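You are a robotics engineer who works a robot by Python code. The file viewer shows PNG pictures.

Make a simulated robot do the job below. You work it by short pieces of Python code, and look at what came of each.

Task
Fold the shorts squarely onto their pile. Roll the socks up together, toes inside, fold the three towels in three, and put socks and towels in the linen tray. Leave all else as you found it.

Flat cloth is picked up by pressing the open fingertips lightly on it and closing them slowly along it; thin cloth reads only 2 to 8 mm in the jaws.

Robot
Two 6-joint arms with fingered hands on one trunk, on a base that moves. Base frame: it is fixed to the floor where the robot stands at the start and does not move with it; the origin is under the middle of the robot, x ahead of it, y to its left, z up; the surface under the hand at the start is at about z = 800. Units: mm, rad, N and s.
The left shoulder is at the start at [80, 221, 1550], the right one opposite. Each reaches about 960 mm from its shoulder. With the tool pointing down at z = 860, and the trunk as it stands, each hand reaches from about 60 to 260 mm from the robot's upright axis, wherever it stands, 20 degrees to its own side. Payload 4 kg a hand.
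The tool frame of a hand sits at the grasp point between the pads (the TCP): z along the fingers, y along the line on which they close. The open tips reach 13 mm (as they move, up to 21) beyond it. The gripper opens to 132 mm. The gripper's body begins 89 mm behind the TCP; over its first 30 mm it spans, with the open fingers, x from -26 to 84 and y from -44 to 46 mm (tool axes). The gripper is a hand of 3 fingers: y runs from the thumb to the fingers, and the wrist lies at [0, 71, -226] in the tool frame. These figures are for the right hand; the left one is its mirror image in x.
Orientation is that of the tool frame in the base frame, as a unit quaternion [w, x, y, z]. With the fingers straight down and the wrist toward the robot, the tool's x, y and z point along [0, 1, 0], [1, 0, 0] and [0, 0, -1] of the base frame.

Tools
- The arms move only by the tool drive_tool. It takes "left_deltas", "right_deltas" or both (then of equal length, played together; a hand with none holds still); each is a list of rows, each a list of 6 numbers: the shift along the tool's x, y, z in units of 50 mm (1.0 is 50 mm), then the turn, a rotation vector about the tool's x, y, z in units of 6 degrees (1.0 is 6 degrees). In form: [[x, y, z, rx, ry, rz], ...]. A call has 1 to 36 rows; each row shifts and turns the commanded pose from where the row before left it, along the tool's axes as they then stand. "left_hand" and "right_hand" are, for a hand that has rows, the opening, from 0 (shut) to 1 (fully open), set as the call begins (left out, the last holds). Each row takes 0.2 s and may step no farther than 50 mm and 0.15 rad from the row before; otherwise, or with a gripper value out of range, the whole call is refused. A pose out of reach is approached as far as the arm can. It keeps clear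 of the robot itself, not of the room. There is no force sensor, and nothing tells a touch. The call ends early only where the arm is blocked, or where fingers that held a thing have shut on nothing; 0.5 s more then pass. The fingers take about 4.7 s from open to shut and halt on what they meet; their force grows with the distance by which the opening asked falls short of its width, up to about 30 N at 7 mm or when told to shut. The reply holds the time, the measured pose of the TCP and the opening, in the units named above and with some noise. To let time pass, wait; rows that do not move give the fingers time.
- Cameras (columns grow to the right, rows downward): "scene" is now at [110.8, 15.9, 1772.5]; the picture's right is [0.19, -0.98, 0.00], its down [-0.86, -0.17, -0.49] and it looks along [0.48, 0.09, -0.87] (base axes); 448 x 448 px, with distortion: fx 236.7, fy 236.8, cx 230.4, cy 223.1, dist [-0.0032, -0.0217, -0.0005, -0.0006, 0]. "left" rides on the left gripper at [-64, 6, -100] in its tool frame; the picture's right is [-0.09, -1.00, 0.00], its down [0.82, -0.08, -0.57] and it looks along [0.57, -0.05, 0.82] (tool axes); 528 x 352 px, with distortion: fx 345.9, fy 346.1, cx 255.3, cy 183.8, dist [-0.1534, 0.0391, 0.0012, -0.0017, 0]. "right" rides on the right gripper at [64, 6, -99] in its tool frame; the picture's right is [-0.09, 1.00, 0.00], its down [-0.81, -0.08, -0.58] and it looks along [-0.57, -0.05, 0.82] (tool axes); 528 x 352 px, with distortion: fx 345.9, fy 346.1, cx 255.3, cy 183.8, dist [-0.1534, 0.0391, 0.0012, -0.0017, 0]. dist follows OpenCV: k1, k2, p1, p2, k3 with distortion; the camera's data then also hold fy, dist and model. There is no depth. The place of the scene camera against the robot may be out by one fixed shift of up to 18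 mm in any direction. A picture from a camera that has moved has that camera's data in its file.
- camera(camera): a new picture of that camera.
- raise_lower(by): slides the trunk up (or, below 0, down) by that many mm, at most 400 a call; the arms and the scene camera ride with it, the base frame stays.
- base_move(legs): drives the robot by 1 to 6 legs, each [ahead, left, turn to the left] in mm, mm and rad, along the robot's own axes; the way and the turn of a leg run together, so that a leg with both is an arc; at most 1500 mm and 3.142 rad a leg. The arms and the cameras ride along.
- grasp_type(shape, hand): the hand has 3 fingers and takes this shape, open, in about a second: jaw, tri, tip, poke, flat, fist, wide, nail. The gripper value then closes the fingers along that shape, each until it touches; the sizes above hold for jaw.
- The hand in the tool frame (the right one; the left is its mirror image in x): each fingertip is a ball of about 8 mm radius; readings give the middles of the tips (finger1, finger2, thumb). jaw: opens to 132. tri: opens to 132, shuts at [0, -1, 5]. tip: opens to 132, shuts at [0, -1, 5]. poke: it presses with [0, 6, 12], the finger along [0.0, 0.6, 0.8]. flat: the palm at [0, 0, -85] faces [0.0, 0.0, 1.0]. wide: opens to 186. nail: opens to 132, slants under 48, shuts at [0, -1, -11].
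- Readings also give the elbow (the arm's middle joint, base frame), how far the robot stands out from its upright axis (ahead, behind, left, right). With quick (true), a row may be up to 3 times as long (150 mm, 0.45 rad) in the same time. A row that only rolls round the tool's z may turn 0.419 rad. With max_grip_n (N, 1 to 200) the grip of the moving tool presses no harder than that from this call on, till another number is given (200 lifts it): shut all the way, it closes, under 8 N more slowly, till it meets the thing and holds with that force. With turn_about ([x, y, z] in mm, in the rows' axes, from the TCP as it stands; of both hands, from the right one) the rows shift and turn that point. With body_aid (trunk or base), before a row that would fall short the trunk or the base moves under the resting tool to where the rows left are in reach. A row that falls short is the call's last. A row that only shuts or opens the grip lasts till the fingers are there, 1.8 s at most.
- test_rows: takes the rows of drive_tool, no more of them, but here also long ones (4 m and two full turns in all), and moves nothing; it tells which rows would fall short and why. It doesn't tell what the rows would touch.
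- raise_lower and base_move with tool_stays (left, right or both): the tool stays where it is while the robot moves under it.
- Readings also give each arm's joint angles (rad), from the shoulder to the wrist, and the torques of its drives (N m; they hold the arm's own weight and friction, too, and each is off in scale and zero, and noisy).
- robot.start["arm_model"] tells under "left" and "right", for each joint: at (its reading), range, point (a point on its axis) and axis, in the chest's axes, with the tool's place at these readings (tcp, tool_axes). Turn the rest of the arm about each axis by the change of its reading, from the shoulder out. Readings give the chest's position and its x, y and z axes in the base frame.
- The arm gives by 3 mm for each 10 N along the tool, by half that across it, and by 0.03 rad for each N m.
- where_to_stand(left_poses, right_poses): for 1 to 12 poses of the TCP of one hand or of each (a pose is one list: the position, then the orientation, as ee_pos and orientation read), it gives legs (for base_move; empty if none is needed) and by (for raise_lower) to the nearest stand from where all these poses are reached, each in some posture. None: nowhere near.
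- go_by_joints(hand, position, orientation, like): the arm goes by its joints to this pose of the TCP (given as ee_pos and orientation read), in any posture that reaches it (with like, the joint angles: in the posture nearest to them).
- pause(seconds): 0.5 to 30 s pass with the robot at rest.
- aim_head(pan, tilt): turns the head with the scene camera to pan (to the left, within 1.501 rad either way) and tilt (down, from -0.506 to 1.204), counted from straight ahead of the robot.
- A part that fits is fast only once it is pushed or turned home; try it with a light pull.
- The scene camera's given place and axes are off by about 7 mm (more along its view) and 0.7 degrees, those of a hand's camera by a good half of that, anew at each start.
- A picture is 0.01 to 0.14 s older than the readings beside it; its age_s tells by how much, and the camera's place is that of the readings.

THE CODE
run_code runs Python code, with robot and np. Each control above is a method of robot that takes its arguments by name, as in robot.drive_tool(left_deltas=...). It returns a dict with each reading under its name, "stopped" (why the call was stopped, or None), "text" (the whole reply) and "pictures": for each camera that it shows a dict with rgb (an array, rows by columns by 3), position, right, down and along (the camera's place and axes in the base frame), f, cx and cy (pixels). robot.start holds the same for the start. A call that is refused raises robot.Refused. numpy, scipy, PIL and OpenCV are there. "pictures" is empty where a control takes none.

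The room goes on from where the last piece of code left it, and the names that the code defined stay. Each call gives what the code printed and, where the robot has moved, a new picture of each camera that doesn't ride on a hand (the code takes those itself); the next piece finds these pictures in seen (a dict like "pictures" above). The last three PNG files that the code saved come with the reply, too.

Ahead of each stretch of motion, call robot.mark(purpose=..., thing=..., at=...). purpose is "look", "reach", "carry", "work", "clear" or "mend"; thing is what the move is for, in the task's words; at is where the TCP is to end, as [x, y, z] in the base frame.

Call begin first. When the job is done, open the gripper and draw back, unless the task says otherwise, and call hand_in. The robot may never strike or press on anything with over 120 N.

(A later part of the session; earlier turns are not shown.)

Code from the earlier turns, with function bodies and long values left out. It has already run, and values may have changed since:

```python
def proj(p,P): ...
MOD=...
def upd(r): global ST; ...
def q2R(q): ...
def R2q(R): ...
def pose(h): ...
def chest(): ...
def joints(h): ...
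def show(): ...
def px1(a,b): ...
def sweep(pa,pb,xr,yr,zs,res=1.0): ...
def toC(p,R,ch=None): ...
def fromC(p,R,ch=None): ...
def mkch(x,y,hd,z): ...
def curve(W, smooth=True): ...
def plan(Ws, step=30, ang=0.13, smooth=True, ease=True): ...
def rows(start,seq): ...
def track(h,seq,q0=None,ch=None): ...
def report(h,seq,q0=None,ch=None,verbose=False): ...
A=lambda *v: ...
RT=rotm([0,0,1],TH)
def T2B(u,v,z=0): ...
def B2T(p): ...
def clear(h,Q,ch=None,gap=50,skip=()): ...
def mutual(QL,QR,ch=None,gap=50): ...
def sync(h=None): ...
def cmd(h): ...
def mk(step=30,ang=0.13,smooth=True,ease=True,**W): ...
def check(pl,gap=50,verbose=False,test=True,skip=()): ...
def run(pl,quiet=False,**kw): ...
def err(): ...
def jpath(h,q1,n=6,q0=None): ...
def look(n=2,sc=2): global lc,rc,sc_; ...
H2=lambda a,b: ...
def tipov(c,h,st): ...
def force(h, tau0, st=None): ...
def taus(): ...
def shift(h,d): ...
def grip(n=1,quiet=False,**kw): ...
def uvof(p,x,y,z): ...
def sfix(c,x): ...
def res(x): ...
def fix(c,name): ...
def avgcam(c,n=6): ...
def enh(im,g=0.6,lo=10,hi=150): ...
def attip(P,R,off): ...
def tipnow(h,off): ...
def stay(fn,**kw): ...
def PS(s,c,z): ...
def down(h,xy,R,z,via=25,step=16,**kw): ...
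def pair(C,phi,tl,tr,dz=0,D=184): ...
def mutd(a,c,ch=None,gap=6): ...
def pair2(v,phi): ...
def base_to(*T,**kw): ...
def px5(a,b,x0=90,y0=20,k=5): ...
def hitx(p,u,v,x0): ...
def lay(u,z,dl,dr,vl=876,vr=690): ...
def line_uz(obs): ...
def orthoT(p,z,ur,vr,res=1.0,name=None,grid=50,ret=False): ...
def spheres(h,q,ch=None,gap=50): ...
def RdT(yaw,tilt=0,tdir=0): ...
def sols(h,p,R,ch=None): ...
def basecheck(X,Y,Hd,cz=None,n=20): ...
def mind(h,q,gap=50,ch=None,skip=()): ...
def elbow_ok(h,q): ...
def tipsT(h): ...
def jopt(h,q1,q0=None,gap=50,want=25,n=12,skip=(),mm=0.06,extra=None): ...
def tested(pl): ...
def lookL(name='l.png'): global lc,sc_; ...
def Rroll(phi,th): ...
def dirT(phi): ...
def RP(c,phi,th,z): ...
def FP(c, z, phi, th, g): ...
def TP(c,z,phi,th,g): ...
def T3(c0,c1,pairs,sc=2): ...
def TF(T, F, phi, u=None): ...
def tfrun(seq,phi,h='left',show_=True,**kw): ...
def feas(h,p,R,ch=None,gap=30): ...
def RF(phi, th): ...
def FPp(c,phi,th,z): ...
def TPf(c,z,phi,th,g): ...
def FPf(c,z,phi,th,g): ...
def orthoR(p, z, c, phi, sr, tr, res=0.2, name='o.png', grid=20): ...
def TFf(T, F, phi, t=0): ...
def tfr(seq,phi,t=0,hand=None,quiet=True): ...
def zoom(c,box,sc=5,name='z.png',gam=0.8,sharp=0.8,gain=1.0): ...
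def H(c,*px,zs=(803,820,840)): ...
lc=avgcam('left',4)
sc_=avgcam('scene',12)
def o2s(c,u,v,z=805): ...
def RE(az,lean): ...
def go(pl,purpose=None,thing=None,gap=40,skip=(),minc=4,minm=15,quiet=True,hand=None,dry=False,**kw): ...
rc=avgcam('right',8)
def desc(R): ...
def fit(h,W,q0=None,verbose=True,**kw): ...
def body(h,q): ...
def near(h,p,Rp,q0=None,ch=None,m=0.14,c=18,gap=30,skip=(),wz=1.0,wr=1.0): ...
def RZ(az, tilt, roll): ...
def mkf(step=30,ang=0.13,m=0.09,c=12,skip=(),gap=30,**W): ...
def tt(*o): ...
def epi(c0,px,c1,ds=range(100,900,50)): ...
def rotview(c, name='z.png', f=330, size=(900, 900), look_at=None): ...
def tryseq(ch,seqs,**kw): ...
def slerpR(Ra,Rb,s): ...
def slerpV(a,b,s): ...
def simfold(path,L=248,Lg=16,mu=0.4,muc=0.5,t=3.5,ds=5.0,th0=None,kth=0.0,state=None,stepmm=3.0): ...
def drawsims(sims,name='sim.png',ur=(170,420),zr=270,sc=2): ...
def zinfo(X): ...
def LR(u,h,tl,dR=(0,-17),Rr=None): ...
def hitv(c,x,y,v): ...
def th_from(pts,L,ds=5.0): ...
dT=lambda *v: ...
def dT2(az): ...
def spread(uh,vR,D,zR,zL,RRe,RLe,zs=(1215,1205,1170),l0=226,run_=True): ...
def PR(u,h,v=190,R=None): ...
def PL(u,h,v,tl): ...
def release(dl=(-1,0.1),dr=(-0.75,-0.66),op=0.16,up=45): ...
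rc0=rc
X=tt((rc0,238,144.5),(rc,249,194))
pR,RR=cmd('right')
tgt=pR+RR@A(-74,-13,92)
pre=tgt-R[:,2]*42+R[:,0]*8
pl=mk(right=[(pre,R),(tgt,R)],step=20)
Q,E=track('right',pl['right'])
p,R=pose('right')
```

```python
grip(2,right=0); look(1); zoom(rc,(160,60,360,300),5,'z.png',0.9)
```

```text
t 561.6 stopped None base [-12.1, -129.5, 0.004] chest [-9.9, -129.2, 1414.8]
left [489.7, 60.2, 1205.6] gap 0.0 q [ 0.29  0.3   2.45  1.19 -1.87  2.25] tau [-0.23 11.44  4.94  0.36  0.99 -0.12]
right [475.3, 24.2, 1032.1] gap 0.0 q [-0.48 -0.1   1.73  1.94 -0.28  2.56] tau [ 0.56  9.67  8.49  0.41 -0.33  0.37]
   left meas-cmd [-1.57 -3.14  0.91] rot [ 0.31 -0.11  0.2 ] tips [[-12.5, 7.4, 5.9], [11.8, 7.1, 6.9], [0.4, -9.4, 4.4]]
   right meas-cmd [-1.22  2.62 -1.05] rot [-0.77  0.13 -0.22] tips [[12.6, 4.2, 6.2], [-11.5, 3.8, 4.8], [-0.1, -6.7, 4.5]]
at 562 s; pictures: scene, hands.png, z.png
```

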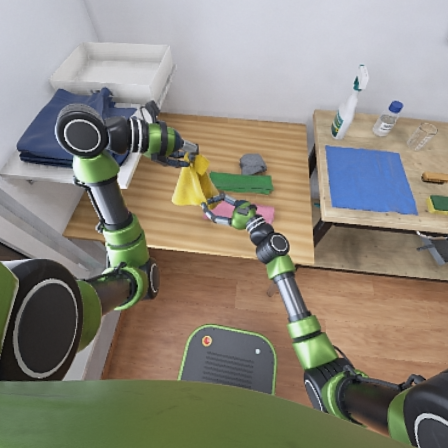

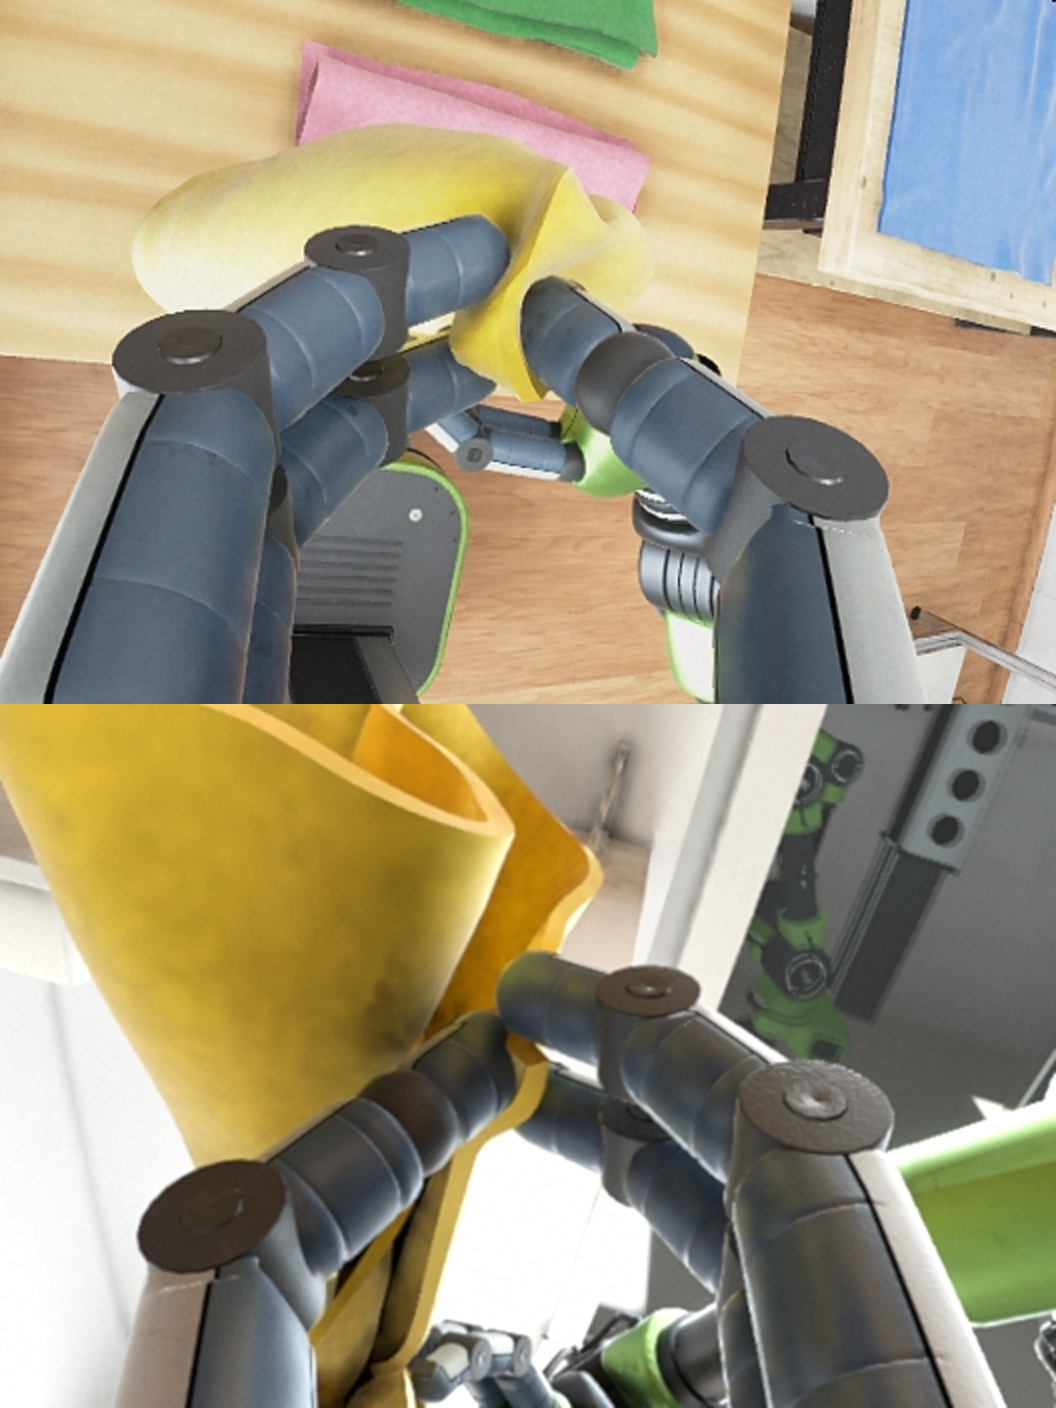

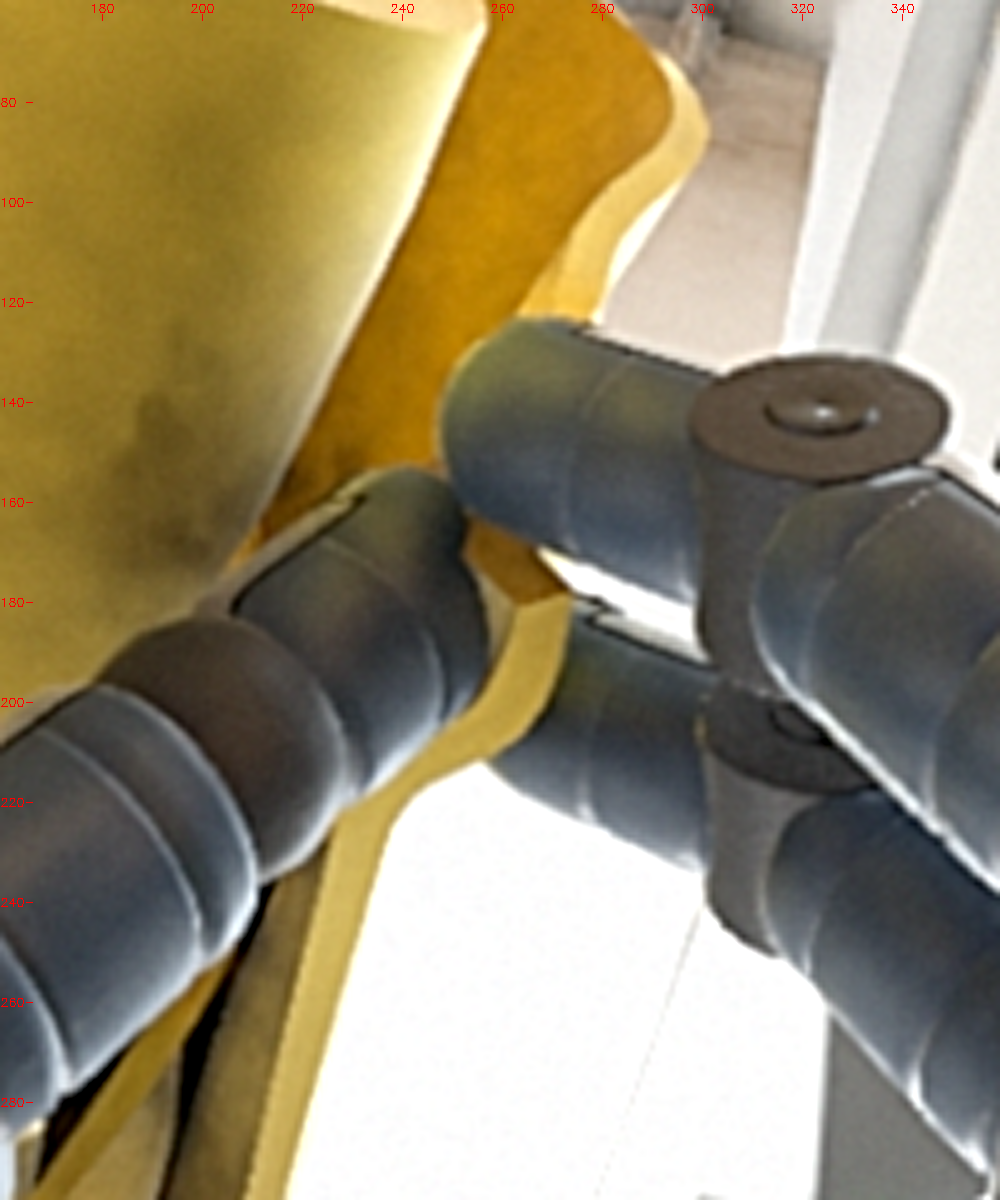

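```python
print(desc(cmd('left')[1]), desc(RZ(329,34,125)))
WR=[(T2B(95,315,1088),RZ(80,68,112)),(T2B(150,250,1168),RZ(82,38,128)),(T2B(195,218,1222),RdT(295))]
WL=[(T2B(75,438,1196),RZ(326,45,112)),(T2B(88,405,1150),RZ(320,62,100)),(T2B(120,338,1112),RZ(310,76,92))]
WR=fit('right',WR,m=0.1); WL=fit('left',WL)
pl=mkf(left=WL,right=WR,step=24,ang=0.125)
print([round(np.linalg.norm(a[0]-b[0])) for a,b in zip(pl['left'],pl['right'])])
go(pl,dry=True,gap=10)
Q,E=track('right',pl['right']); print(Q.round(2))
Q,E=track('left',pl['left']); print(Q.round(2))
```

```text
z az 329 tilt 34 | y az 94 el -21 z az 329 tilt 34 | y az 89 el -19
  right [  95.  315. 1088.] dev 12 e 0.0 z az 79 tilt 75 | y az 178 el -30 [-0.19 -0.01  1.9   1.38 -0.68  2.9 ]
  right [ 150.  250. 1168.] dev 15 e 0.0 z az 78 tilt 42 | y az 215 el -33 [-0.09  0.39  1.97  0.96 -1.32  2.9 ]
  right [ 195.  218. 1222.] dev 29 e 0.0 z az 59 tilt 23 | y az 280 el -18 [-0.1   0.76  1.68  1.14 -1.91  2.11]
  left [  75.  438. 1196.] dev 2 e 0.0 z az 327 tilt 47 | y az 73 el -17 [ 0.37  0.2   2.41  1.39 -1.87  1.79]
  left [  88.  405. 1150.] dev 0 e 0.0 z az 320 tilt 62 | y az 55 el -9 [ 0.35  0.05  2.26  1.45 -1.84  1.16]
  left [ 120.  338. 1112.] dev 9 e 0.0 z az 314 tilt 68 | y az 43 el 1 [ 0.17  0.08  2.06  1.36 -1.8   0.77]
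[175, 170, 167, 165, 165, 164, 163, 161, 162, 164, 168, 170, 173, 175, 176, 177, 178, 179, 179, 179]
left n20 err 0.000 margin 0.13 clear 16@17; right n20 err 0.000 margin 0.09 clear 149@0
  mutual (124, 'tip', 'tip', 7)
[[-0.43 -0.09  1.74  1.85 -0.34  2.64]
 [-0.36 -0.09  1.79  1.67 -0.42  2.76]
 [-0.3  -0.07  1.83  1.54 -0.5   2.83]
 [-0.24 -0.05  1.86  1.45 -0.59  2.88]
 [-0.19 -0.01  1.89  1.38 -0.67  2.9 ]
 [-0.15  0.04  1.92  1.3  -0.78  2.91]
 [-0.12  0.1   1.94  1.23 -0.9   2.91]
 [-0.1   0.17  1.96  1.17 -1.01  2.91]
 [-0.09  0.24  1.97  1.1  -1.12  2.91]
 [-0.08  0.32  1.97  1.03 -1.23  2.91]
 [-0.09  0.39  1.97  0.96 -1.33  2.9 ]
 [-0.08  0.44  1.93  1.01 -1.39  2.79]
 [-0.08  0.49  1.9   1.05 -1.46  2.7 ]
 [-0.07  0.54  1.86  1.09 -1.53  2.61]
 [-0.07  0.58  1.82  1.11 -1.6   2.51]
 [-0.07  0.63  1.79  1.13 -1.67  2.42]
 [-0.08  0.67  1.76  1.15 -1.74  2.34]
 [-0.09  0.71  1.73  1.15 -1.81  2.25]
 [-0.09  0.74  1.7   1.15 -1.87  2.16]
 [-0.1   0.76  1.68  1.14 -1.91  2.11]]
[[ 0.31  0.29  2.43  1.22 -1.86  2.19]
 [ 0.32  0.27  2.43  1.26 -1.86  2.1 ]
 [ 0.34  0.25  2.43  1.31 -1.86  2.  ]
 [ 0.35  0.23  2.42  1.35 -1.86  1.9 ]
 [ 0.37  0.2   2.41  1.38 -1.87  1.8 ]
 [ 0.38  0.18  2.39  1.41 -1.86  1.7 ]
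 [ 0.38  0.15  2.38  1.43 -1.86  1.6 ]
 [ 0.38  0.12  2.35  1.44 -1.85  1.48]
 [ 0.37  0.09  2.32  1.45 -1.85  1.37]
 [ 0.36  0.07  2.29  1.45 -1.84  1.26]
 [ 0.34  0.05  2.26  1.45 -1.84  1.15]
 [ 0.33  0.05  2.24  1.45 -1.84  1.11]
 [ 0.31  0.05  2.22  1.44 -1.84  1.06]
 [ 0.3   0.05  2.2   1.43 -1.84  1.01]
 [ 0.28  0.05  2.18  1.42 -1.83  0.97]
 [ 0.25  0.05  2.15  1.4  -1.83  0.92]
 [ 0.23  0.06  2.13  1.39 -1.82  0.87]
 [ 0.21  0.07  2.1   1.38 -1.82  0.83]
 [ 0.19  0.07  2.08  1.37 -1.81  0.79]
 [ 0.17  0.08  2.06  1.36 -1.8   0.77]]
at 562 s; pictures: scene
```

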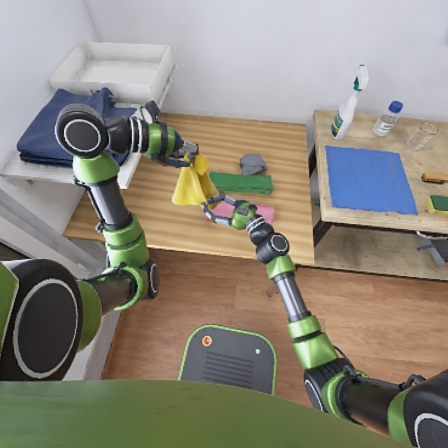

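```python
WL=[(T2B(75,434,1194),RZ(326,45,112)),(T2B(90,396,1150),RZ(320,62,100)),(T2B(120,324,1118),RZ(310,76,92))]
WL=fit('left',WL)
pl=mkf(left=WL,right=WR,step=24,ang=0.125)
print([round(np.linalg.norm(a[0]-b[0])) for a,b in zip(pl['left'],pl['right'])])
go(pl,'work','towels',gap=10,hand='right')
show(); look(1)
```

```text
left [  75.  434. 1194.] dev 2 e 0.0 z az 327 tilt 47 | y az 73 el -16 [ 0.36  0.2   2.41  1.38 -1.87  1.79]
  left [  90.  396. 1150.] dev 0 e 0.0 z az 320 tilt 62 | y az 55 el -9 [ 0.32  0.05  2.26  1.44 -1.82  1.16]
  left [ 120.  324. 1118.] dev 4 e 0.0 z az 312 tilt 72 | y az 42 el -0 [ 0.15  0.07  2.04  1.41 -1.75  0.72]
[175, 170, 166, 162, 161, 159, 156, 154, 154, 156, 159, 161, 162, 164, 165, 166, 166, 167, 167, 166]
left n20 err 0.000 margin 0.14 clear 14@17; right n20 err 0.000 margin 0.09 clear 149@0
  mutual (117, 'tip', 'tip', 8)
t 567.5 stopped None base [-12.1, -129.5, 0.004] chest [-8.5, -129.5, 1414.8]
left [542.9, -52.6, 1118.9] gap 0.0 q [ 0.14  0.06  2.06  1.4  -1.75  0.73] tau [-0.33  8.82  7.66  0.84  0.49 -0.13]
right [624.1, -146.3, 1222.8] gap 0.0 q [-0.11  0.76  1.71  1.14 -1.91  2.13] tau [ 0.83 22.    6.69  0.48  0.63  0.41]
at 568 s; pictures: scene, hands.png
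```

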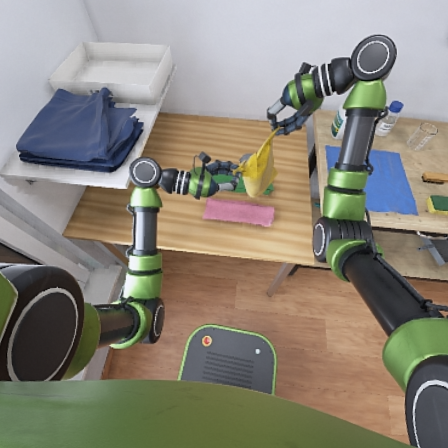

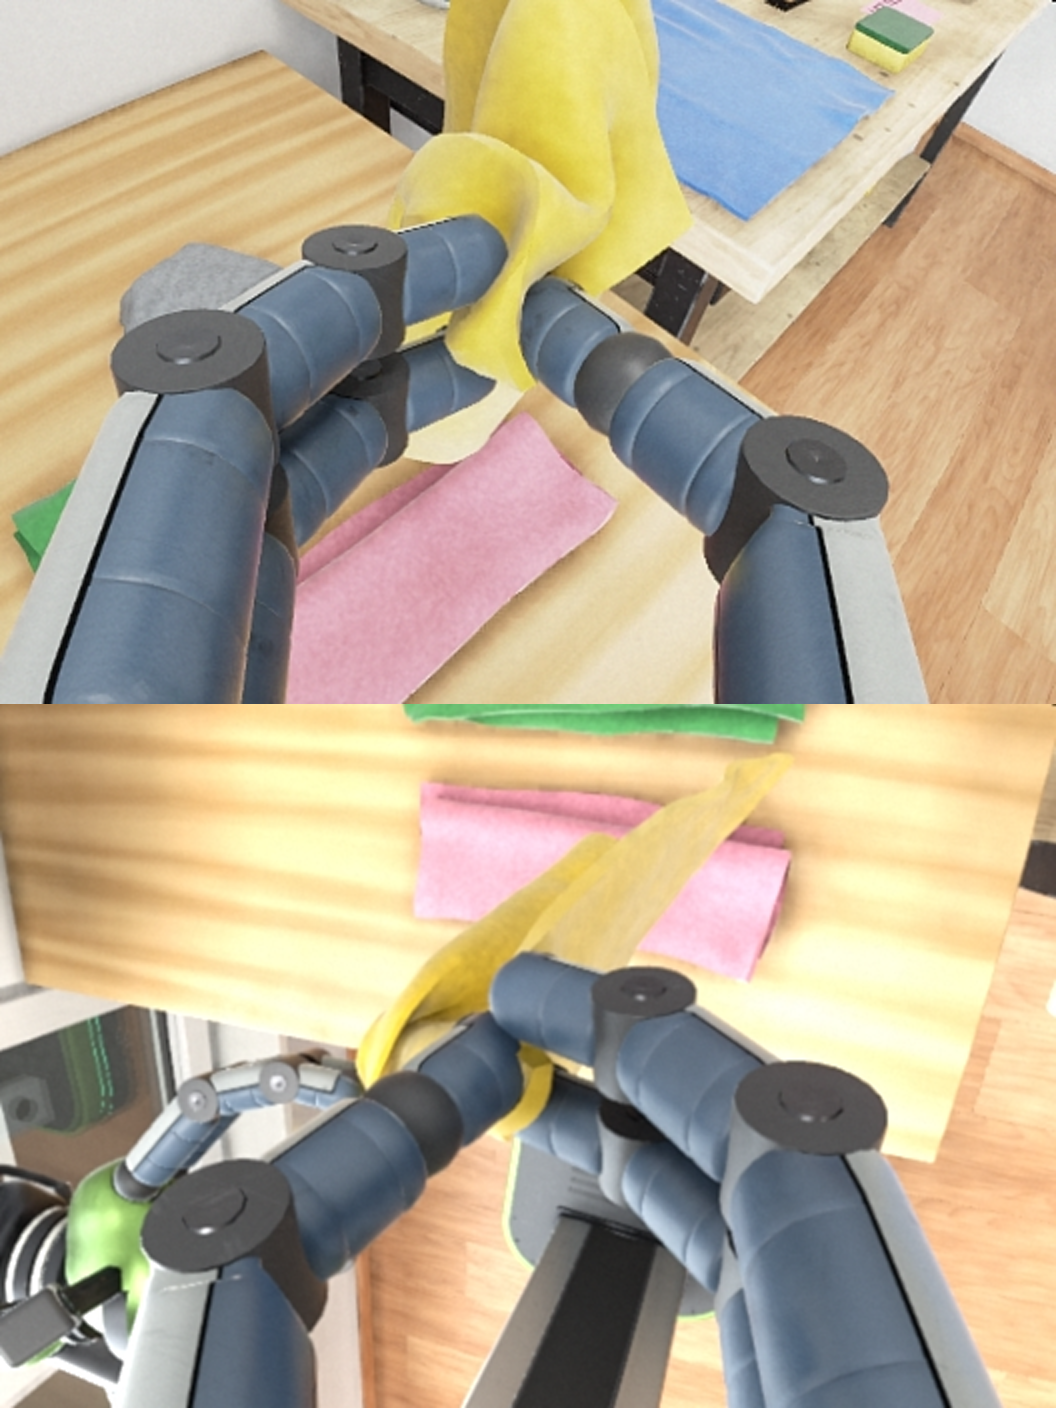

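```python
pL,RL=cmd('left')
WL=[(pL-RL[:,2]*30,RL),(T2B(85,345,1050),RZ(304,80,90)),(T2B(85,328,994),RZ(300,80,90))]
WL=fit('left',WL)
pl=mkf(left=WL,step=22,ang=0.125)
pl['left']=[(pL,RL)]*3+pl['left']
go(pl,'reach','towels',gap=35,left_hand=0.22)
show()
```

```text
left [ 101.  345. 1127.] dev 2 e 0.0 z az 314 tilt 70 | y az 43 el 1 [ 0.21  0.04  2.13  1.41 -1.81  0.78]
  left [  85.  345. 1050.] dev 10 e 0.0 z az 314 tilt 81 | y az 44 el 0 [ 0.24 -0.12  1.95  1.47 -1.72  0.34]
  left [ 85. 328. 994.] dev 3 e 0.0 z az 303 tilt 81 | y az 33 el -0 [ 0.22 -0.02  1.67  1.48 -1.87  0.14]
left n12 err 0.000 margin 0.14 clear 11@10
  mutual (124, 'tip', 'tip', 2)
t 572.0 stopped None base [-12.1, -129.5, 0.004] chest [-9.0, -129.6, 1414.8]
left [506.1, -50.9, 995.3] gap 29.2 q [ 0.21 -0.04  1.69  1.48 -1.86  0.14] tau [-0.63  8.5   7.64  0.91  0.04 -0.12]
right [623.6, -146.4, 1223.1] gap 0.0 q [-0.11  0.76  1.71  1.14 -1.91  2.13] tau [ 0.78 21.15  5.72  0.44  0.63  0.3 ]
at 572 s; pictures: scene
```

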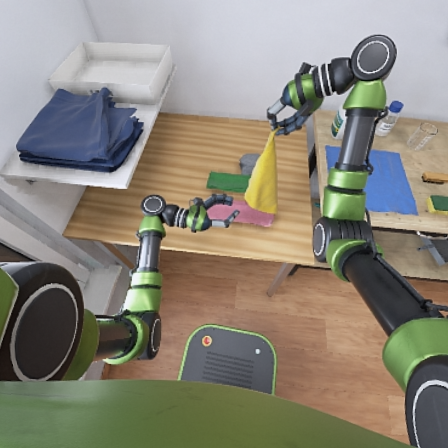

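```python
import time; time.sleep(2); look(2)
zoom(sc_,(190,90,330,240),6,'z.png',0.9)
```

```text
at 578 s; pictures: hands.png, z.png
```

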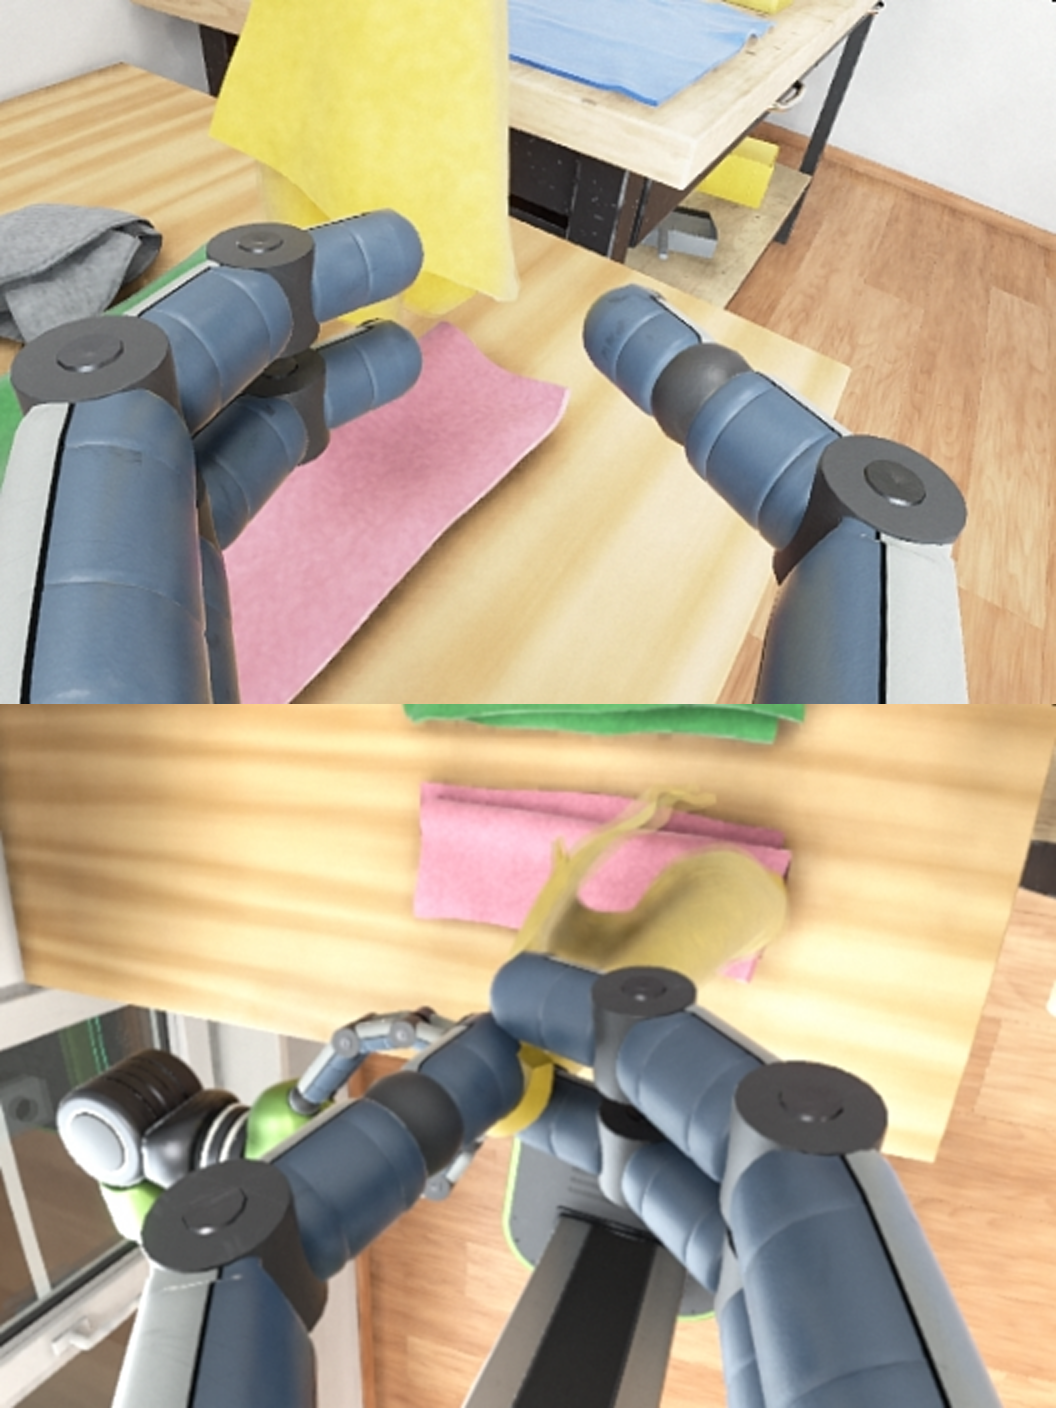

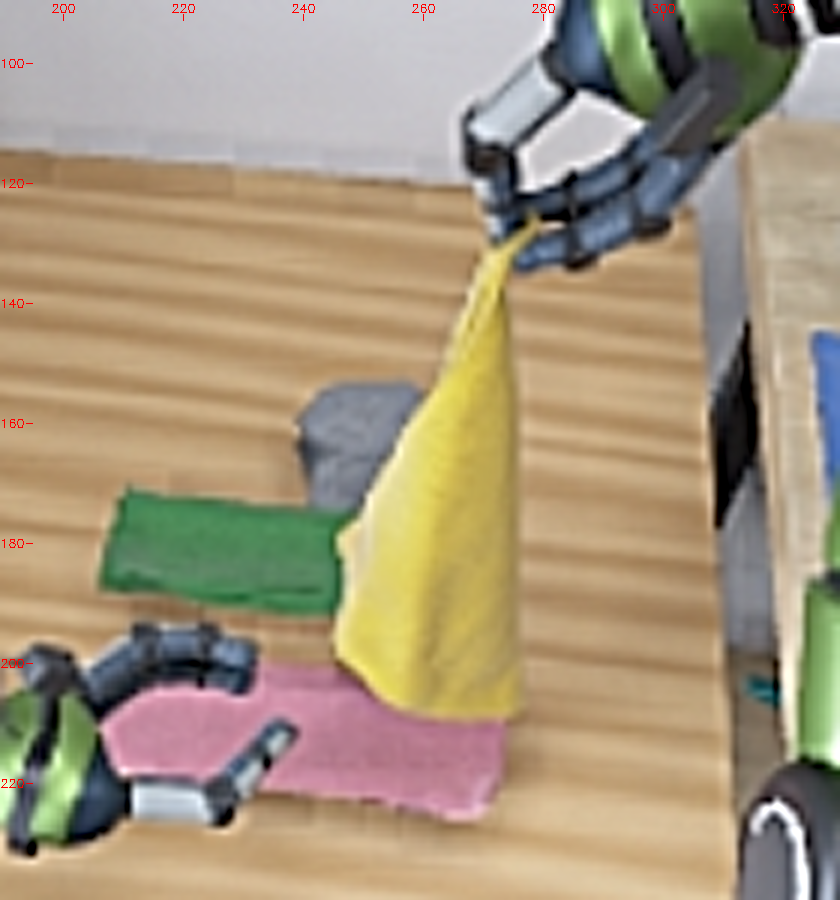

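```python
time.sleep(2); look(1)
zoom(lc,(80,0,300,190),5,'z.png',1.3)
zoom(rc,(200,20,420,230),5,'z2.png',1.2)
```

```text
at 578 s; pictures: hands.png, z.png, z2.png
```

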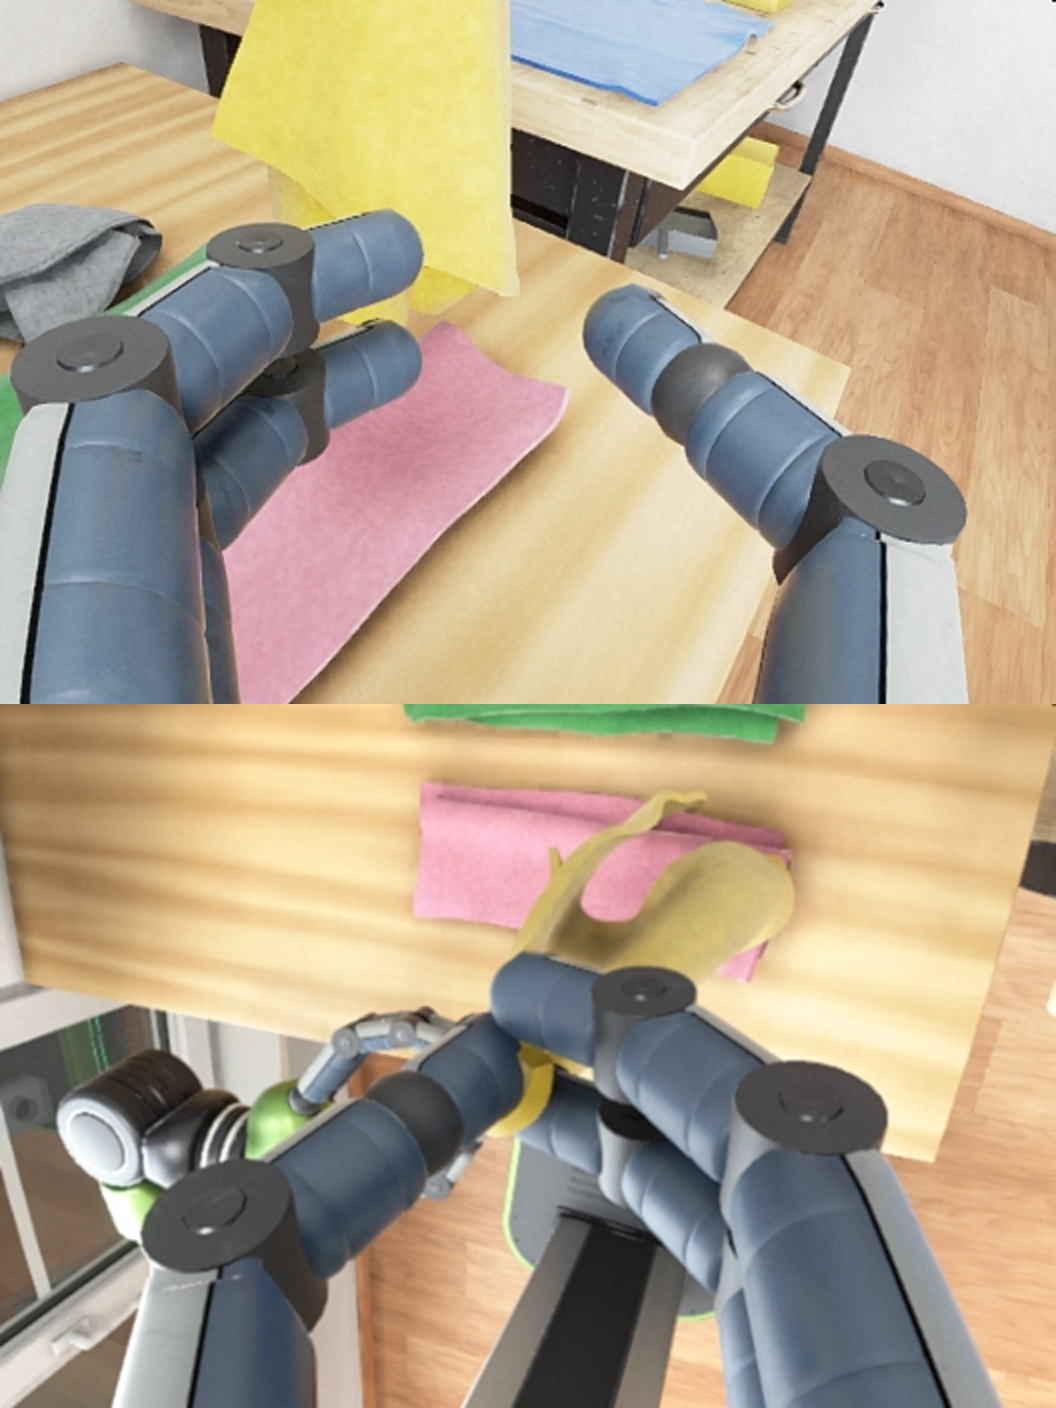

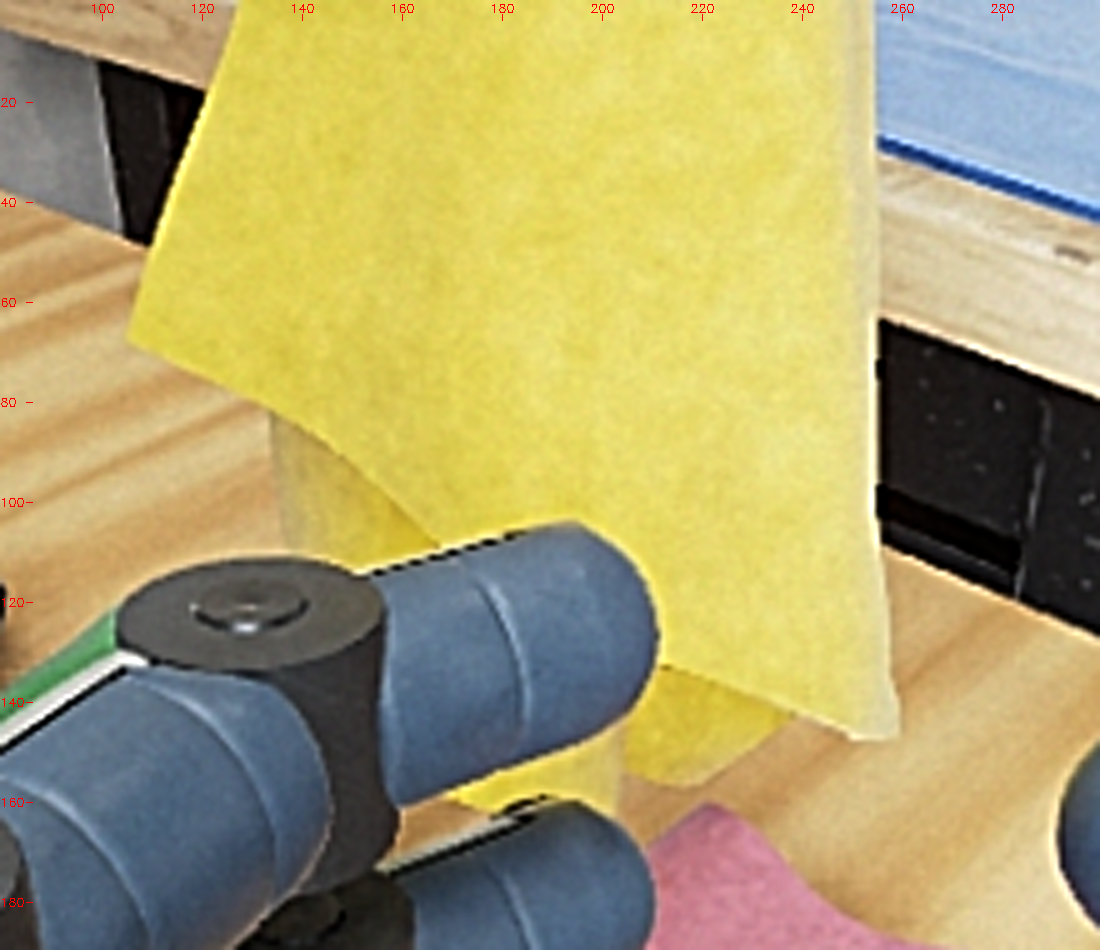

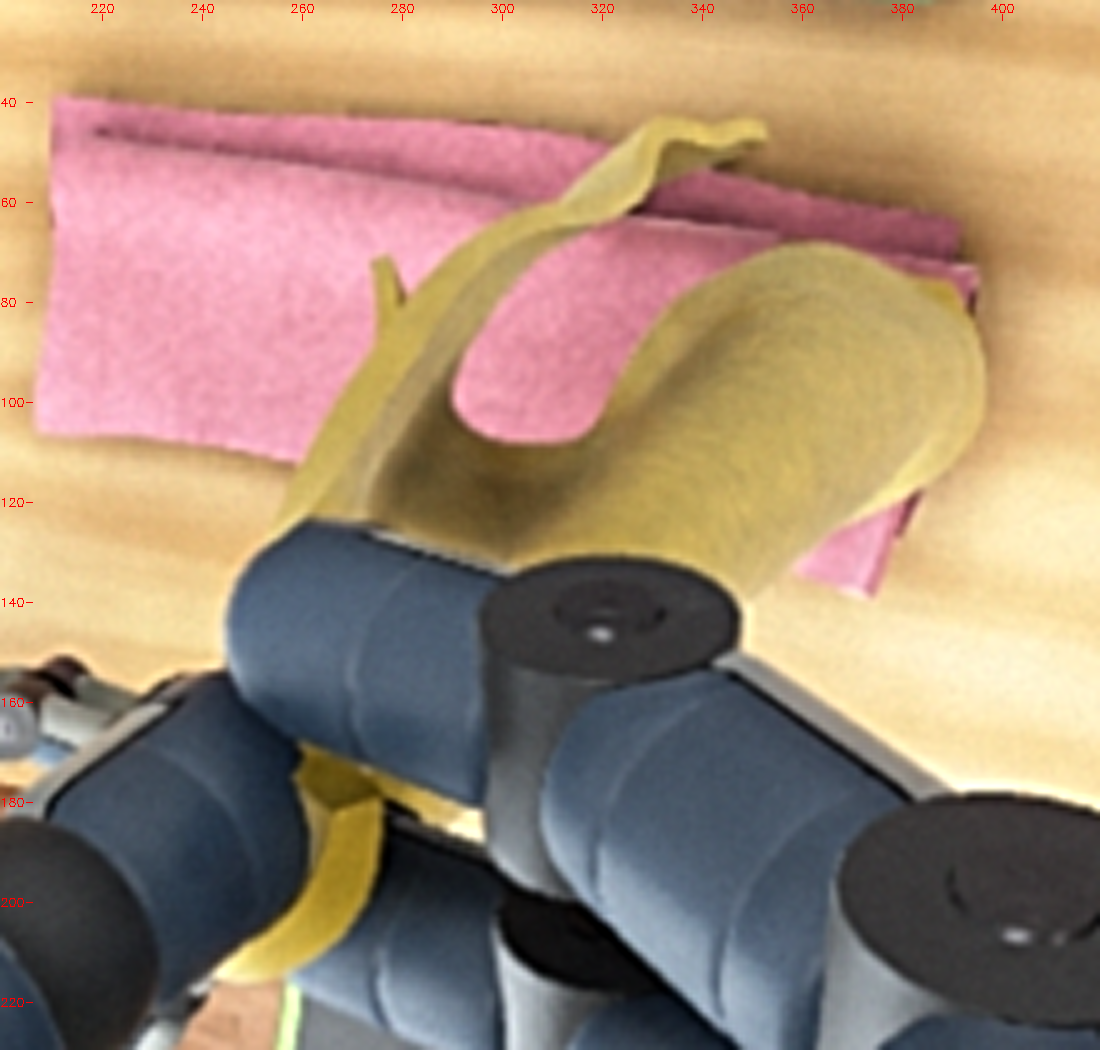

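```python
XA=tt((lc,105,68),(rc,276,72)); tt((lc,105,68),(sc_,246,180))
print('rc 352,47'); epi(rc,(352,47),lc,range(300,520,25))
print('rc 390,78'); epi(rc,(390,78),lc,range(300,520,25))
print('lc 258,147'); epi(lc,(258,147),rc,range(150,330,20))
print('lc 220,156'); epi(lc,(220,156),rc,range(200,400,25))
zoom(sc_,(220,110,300,230),8,'z.png',1.1)
```

```text
[211. 287. 980.] [0.4, 0.4] dist to R tcp 252
[214. 286. 979.] [1.2, 1.2] dist to R tcp 253
rc 352,47
300 [ 242.  211. 1028.] [156. -41.] 201
325 [ 242.  213. 1003.] [156.  -5.] 225
350 [242. 215. 978.] [157.  28.] 250
375 [242. 217. 953.] [158.  59.] 274
400 [242. 218. 928.] [159.  87.] 299
425 [242. 220. 904.] [160. 113.] 323
450 [242. 222. 879.] [161. 136.] 348
475 [242. 223. 854.] [162. 157.] 373
500 [242. 225. 829.] [163. 177.] 397
rc 390,78
300 [ 221.  178. 1028.] [209. -42.] 201
325 [ 219.  177. 1004.] [211.  -8.] 226
350 [218. 176. 979.] [213.  23.] 250
375 [216. 175. 954.] [215.  52.] 274
400 [214. 173. 929.] [216.  79.] 299
425 [213. 172. 904.] [218. 103.] 324
450 [211. 171. 879.] [220. 125.] 348
475 [210. 170. 854.] [221. 145.] 373
500 [208. 169. 829.] [222. 163.] 398
lc 258,147
150 [ 95. 297. 983.] [257. 177.] 270
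170 [103. 283. 971.] [273. 170.] 275
190 [110. 269. 959.] [288. 162.] 281
210 [118. 255. 947.] [303. 155.] 288
230 [126. 241. 935.] [317. 148.] 297
250 [134. 227. 923.] [331. 141.] 306
270 [141. 214. 911.] [345. 134.] 317
290 [149. 200. 899.] [358. 128.] 328
310 [157. 186. 887.] [370. 121.] 341
lc 220,156
200 [130. 277. 948.] [285. 142.] 288
225 [142. 262. 932.] [302. 132.] 299
250 [153. 246. 916.] [318. 121.] 311
275 [165. 231. 900.] [334. 111.] 324
300 [176. 215. 885.] [349. 102.] 339
325 [188. 200. 869.] [364.  93.] 355
350 [200. 184. 853.] [378.  84.] 372
375 [211. 169. 837.] [391.  76.] 390
at 578 s; pictures: z.png
```

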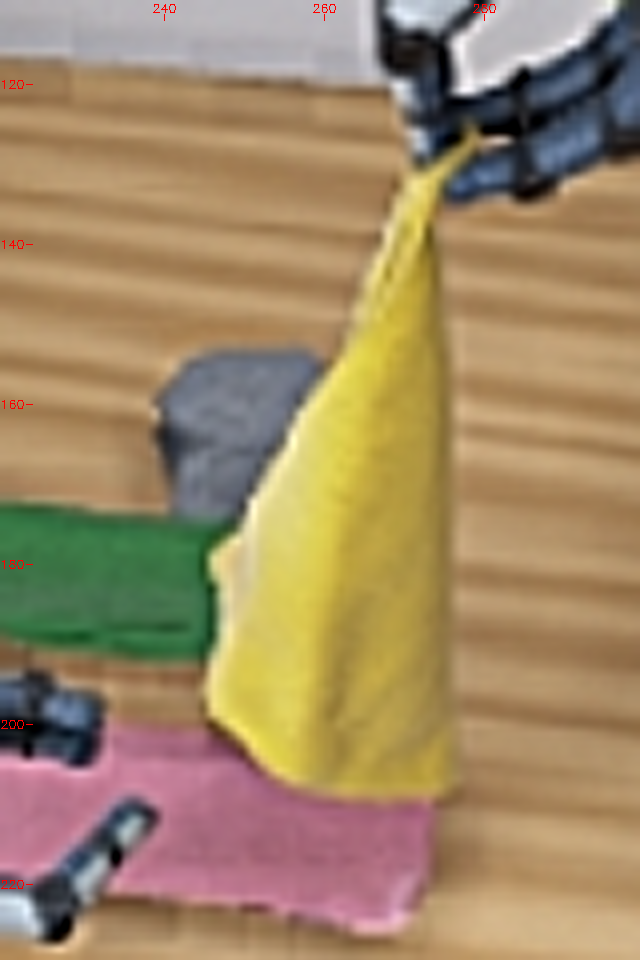

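```python
for P in [(195,218,1222),(215,240,1222),(170,250,1222)]:
    q=None
    for yaw in (310,335,0,20,40):
        q,R,a,e=near('right',T2B(*P),RdT(yaw),q,m=0.1)
        print(P,yaw,round(a),desc(R),q.round(2))
for T in [(130,235,985),(150,255,985),(105,265,985)]:
    for az in (280,290,300):
        q,R,a,e=near('left',T2B(*T),RZ(az,80,90),m=0.1,c=10)
        print(T,az,round(a),desc(R),q.round(2))
print(MOD['right']['rng'])
```

```text
(195, 218, 1222) 310 39 z az 57 tilt 29 | y az 289 el -19 [-0.07  0.73  1.7   1.23 -1.91  1.96]
(195, 218, 1222) 335 55 z az 51 tilt 40 | y az 302 el -16 [-0.05  0.66  1.76  1.31 -1.91  1.68]
(195, 218, 1222) 0 72 z az 38 tilt 56 | y az 311 el 4 [-0.05  0.53  1.93  1.19 -1.91  1.2 ]
(195, 218, 1222) 20 77 z az 12 tilt 76 | y az 72 el 63 [-0.45  0.37  2.18 -0.39 -1.91 -0.3 ]
(195, 218, 1222) 40 67 z az 348 tilt 49 | y az 83 el -6 [-0.64  0.59  1.85 -1.27 -1.91 -1.41]
(215, 240, 1222) 310 36 z az 57 tilt 27 | y az 289 el -17 [-0.13  0.8   1.59  1.17 -1.91  1.93]
(215, 240, 1222) 335 53 z az 51 tilt 38 | y az 302 el -14 [-0.1   0.72  1.66  1.25 -1.91  1.65]
(215, 240, 1222) 0 69 z az 39 tilt 54 | y az 313 el 5 [-0.1   0.6   1.83  1.14 -1.91  1.18]
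(215, 240, 1222) 20 76 z az 15 tilt 75 | y az 61 el 69 [-0.43  0.43  2.1  -0.25 -1.91 -0.19]
(215, 240, 1222) 40 66 z az 352 tilt 50 | y az 84 el -2 [-0.64  0.63  1.78 -1.2  -1.91 -1.32]
(170, 250, 1222) 310 37 z az 62 tilt 29 | y az 290 el -20 [-0.13  0.7   1.75  1.24 -1.91  2.02]
(170, 250, 1222) 335 53 z az 57 tilt 39 | y az 304 el -18 [-0.1   0.64  1.8   1.33 -1.91  1.75]
(170, 250, 1222) 0 70 z az 46 tilt 53 | y az 314 el -3 [-0.09  0.54  1.93  1.28 -1.91  1.34]
(170, 250, 1222) 20 78 z az 20 tilt 78 | y az 22 el 78 [-0.41  0.32  2.25 -0.01 -1.91 -0.01]
(170, 250, 1222) 40 70 z az 353 tilt 52 | y az 86 el -4 [-0.72  0.54  1.93 -1.28 -1.91 -1.35]
(130, 235, 985) 280 8 z az 288 tilt 80 | y az 17 el 1 [ 0.    0.27  1.3   1.42 -1.91  0.04]
(130, 235, 985) 290 0 z az 290 tilt 80 | y az 20 el 0 [ 0.    0.24  1.34  1.43 -1.87  0.08]
(130, 235, 985) 300 0 z az 300 tilt 80 | y az 30 el 0 [-0.02  0.12  1.49  1.44 -1.68  0.14]
(150, 255, 985) 280 10 z az 290 tilt 81 | y az 20 el 1 [ 0.05  0.3   1.26  1.41 -1.91  0.02]
(150, 255, 985) 290 0 z az 290 tilt 80 | y az 20 el 0 [ 0.05  0.29  1.26  1.42 -1.91  0.05]
(150, 255, 985) 300 0 z az 300 tilt 80 | y az 30 el 0 [ 0.03  0.18  1.42  1.44 -1.73  0.12]
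(105, 265, 985) 280 11 z az 292 tilt 81 | y az 21 el 1 [ 0.07  0.15  1.46  1.44 -1.91  0.07]
(105, 265, 985) 290 1 z az 292 tilt 80 | y az 21 el 0 [ 0.07  0.15  1.46  1.44 -1.91  0.1 ]
(105, 265, 985) 300 0 z az 300 tilt 80 | y az 30 el 0 [ 0.05  0.05  1.58  1.45 -1.75  0.15]
[[-1.87  1.87]
 [-1.15  2.16]
 [ 0.03  2.57]
 [-2.86  2.86]
 [-2.01  2.01]
 [-3.    3.  ]]
at 578 s; pictures: none, as the robot has not moved
```

```python
def spine(R):
    Rt=RT.T@R; b=(Rt[:,2]-Rt[:,0])/2**.5; return 'b az %.0f el %.0f'%(np.degrees(np.arctan2(b[1],b[0]))%360,np.degrees(np.arcsin(b[2])))
print(spine(cmd('right')[1]))
q=None
for az,tl,ro in [(50,40,-85),(38,56,-85),(32,62,-70),(28,66,-58),(24,70,-45),(20,74,-30)]:
    q,R,a,e=near('right',T2B(200,248,1226),RZ(az,tl,ro),q,m=0.1)
    print(az,tl,ro,round(a),desc(R),spine(R),q.round(2))
```

```text
b az 161 el -55
50 40 -85 17 z az 44 tilt 52 | y az 313 el -1 b az 51 el -83 [-0.1   0.6   1.84  1.22 -1.91  1.29]
38 56 -85 0 z az 38 tilt 56 | y az 311 el 4 b az 20 el -78 [-0.11  0.55  1.91  1.14 -1.87  1.22]
32 62 -70 0 z az 32 tilt 62 | y az 312 el 18 b az 354 el -67 [-0.14  0.5   1.99  0.99 -1.88  1.  ]
28 66 -58 0 z az 28 tilt 66 | y az 312 el 29 b az 345 el -57 [-0.18  0.47  2.04  0.85 -1.89  0.83]
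24 70 -45 0 z az 24 tilt 70 | y az 313 el 42 b az 339 el -45 [-0.22  0.44  2.09  0.66 -1.89  0.65]
20 74 -30 0 z az 20 tilt 74 | y az 316 el 56 b az 334 el -32 [-0.29  0.41  2.13  0.42 -1.89  0.45]
at 578 s; pictures: none, as the robot has not moved
```

```python
WR=[(T2B(198,234,1225),RZ(44,48,-100)),(T2B(200,248,1228),RZ(28,67,-56))]
WR=fit('right',WR,m=0.1)
pl=mkf(right=WR,step=20,ang=0.1)
go(pl,'work','towels',gap=10)
show()
```

```text
right [ 198.  234. 1225.] dev 0 e 0.0 z az 44 tilt 48 | y az 307 el -7 [-0.08  0.61  1.84  1.25 -1.88  1.46]
  right [ 200.  248. 1228.] dev 0 e 0.0 z az 28 tilt 67 | y az 313 el 31 [-0.18  0.47  2.05  0.83 -1.89  0.8 ]
right n16 err 0.000 margin 0.09 clear 286@4
  mutual (204, 'hand7', 'hand5', 15)
t 581.5 stopped None base [-12.1, -129.5, 0.004] chest [-9.3, -129.4, 1414.8]
left [506.4, -50.7, 995.2] gap 29.2 q [ 0.21 -0.03  1.69  1.48 -1.86  0.14] tau [-0.34  8.54  7.68  0.98  0.12 -0.16]
right [627.2, -116.0, 1228.6] gap 0.0 q [-0.19  0.47  2.06  0.81 -1.9   0.81] tau [-0.03 16.93  7.14  0.31  0.75  0.2 ]
at 582 s; pictures: scene
```

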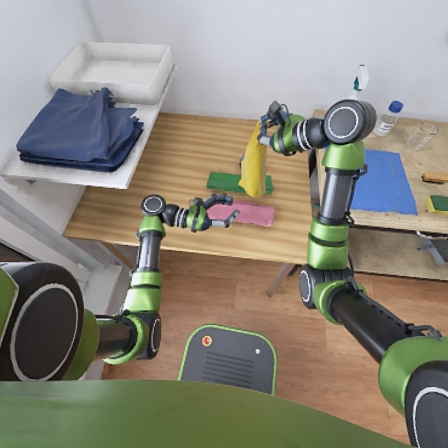

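```python
time.sleep(2.5); look(1)
zoom(sc_,(190,90,330,240),6,'z.png',0.9)
```

```text
at 583 s; pictures: hands.png, z.png
```

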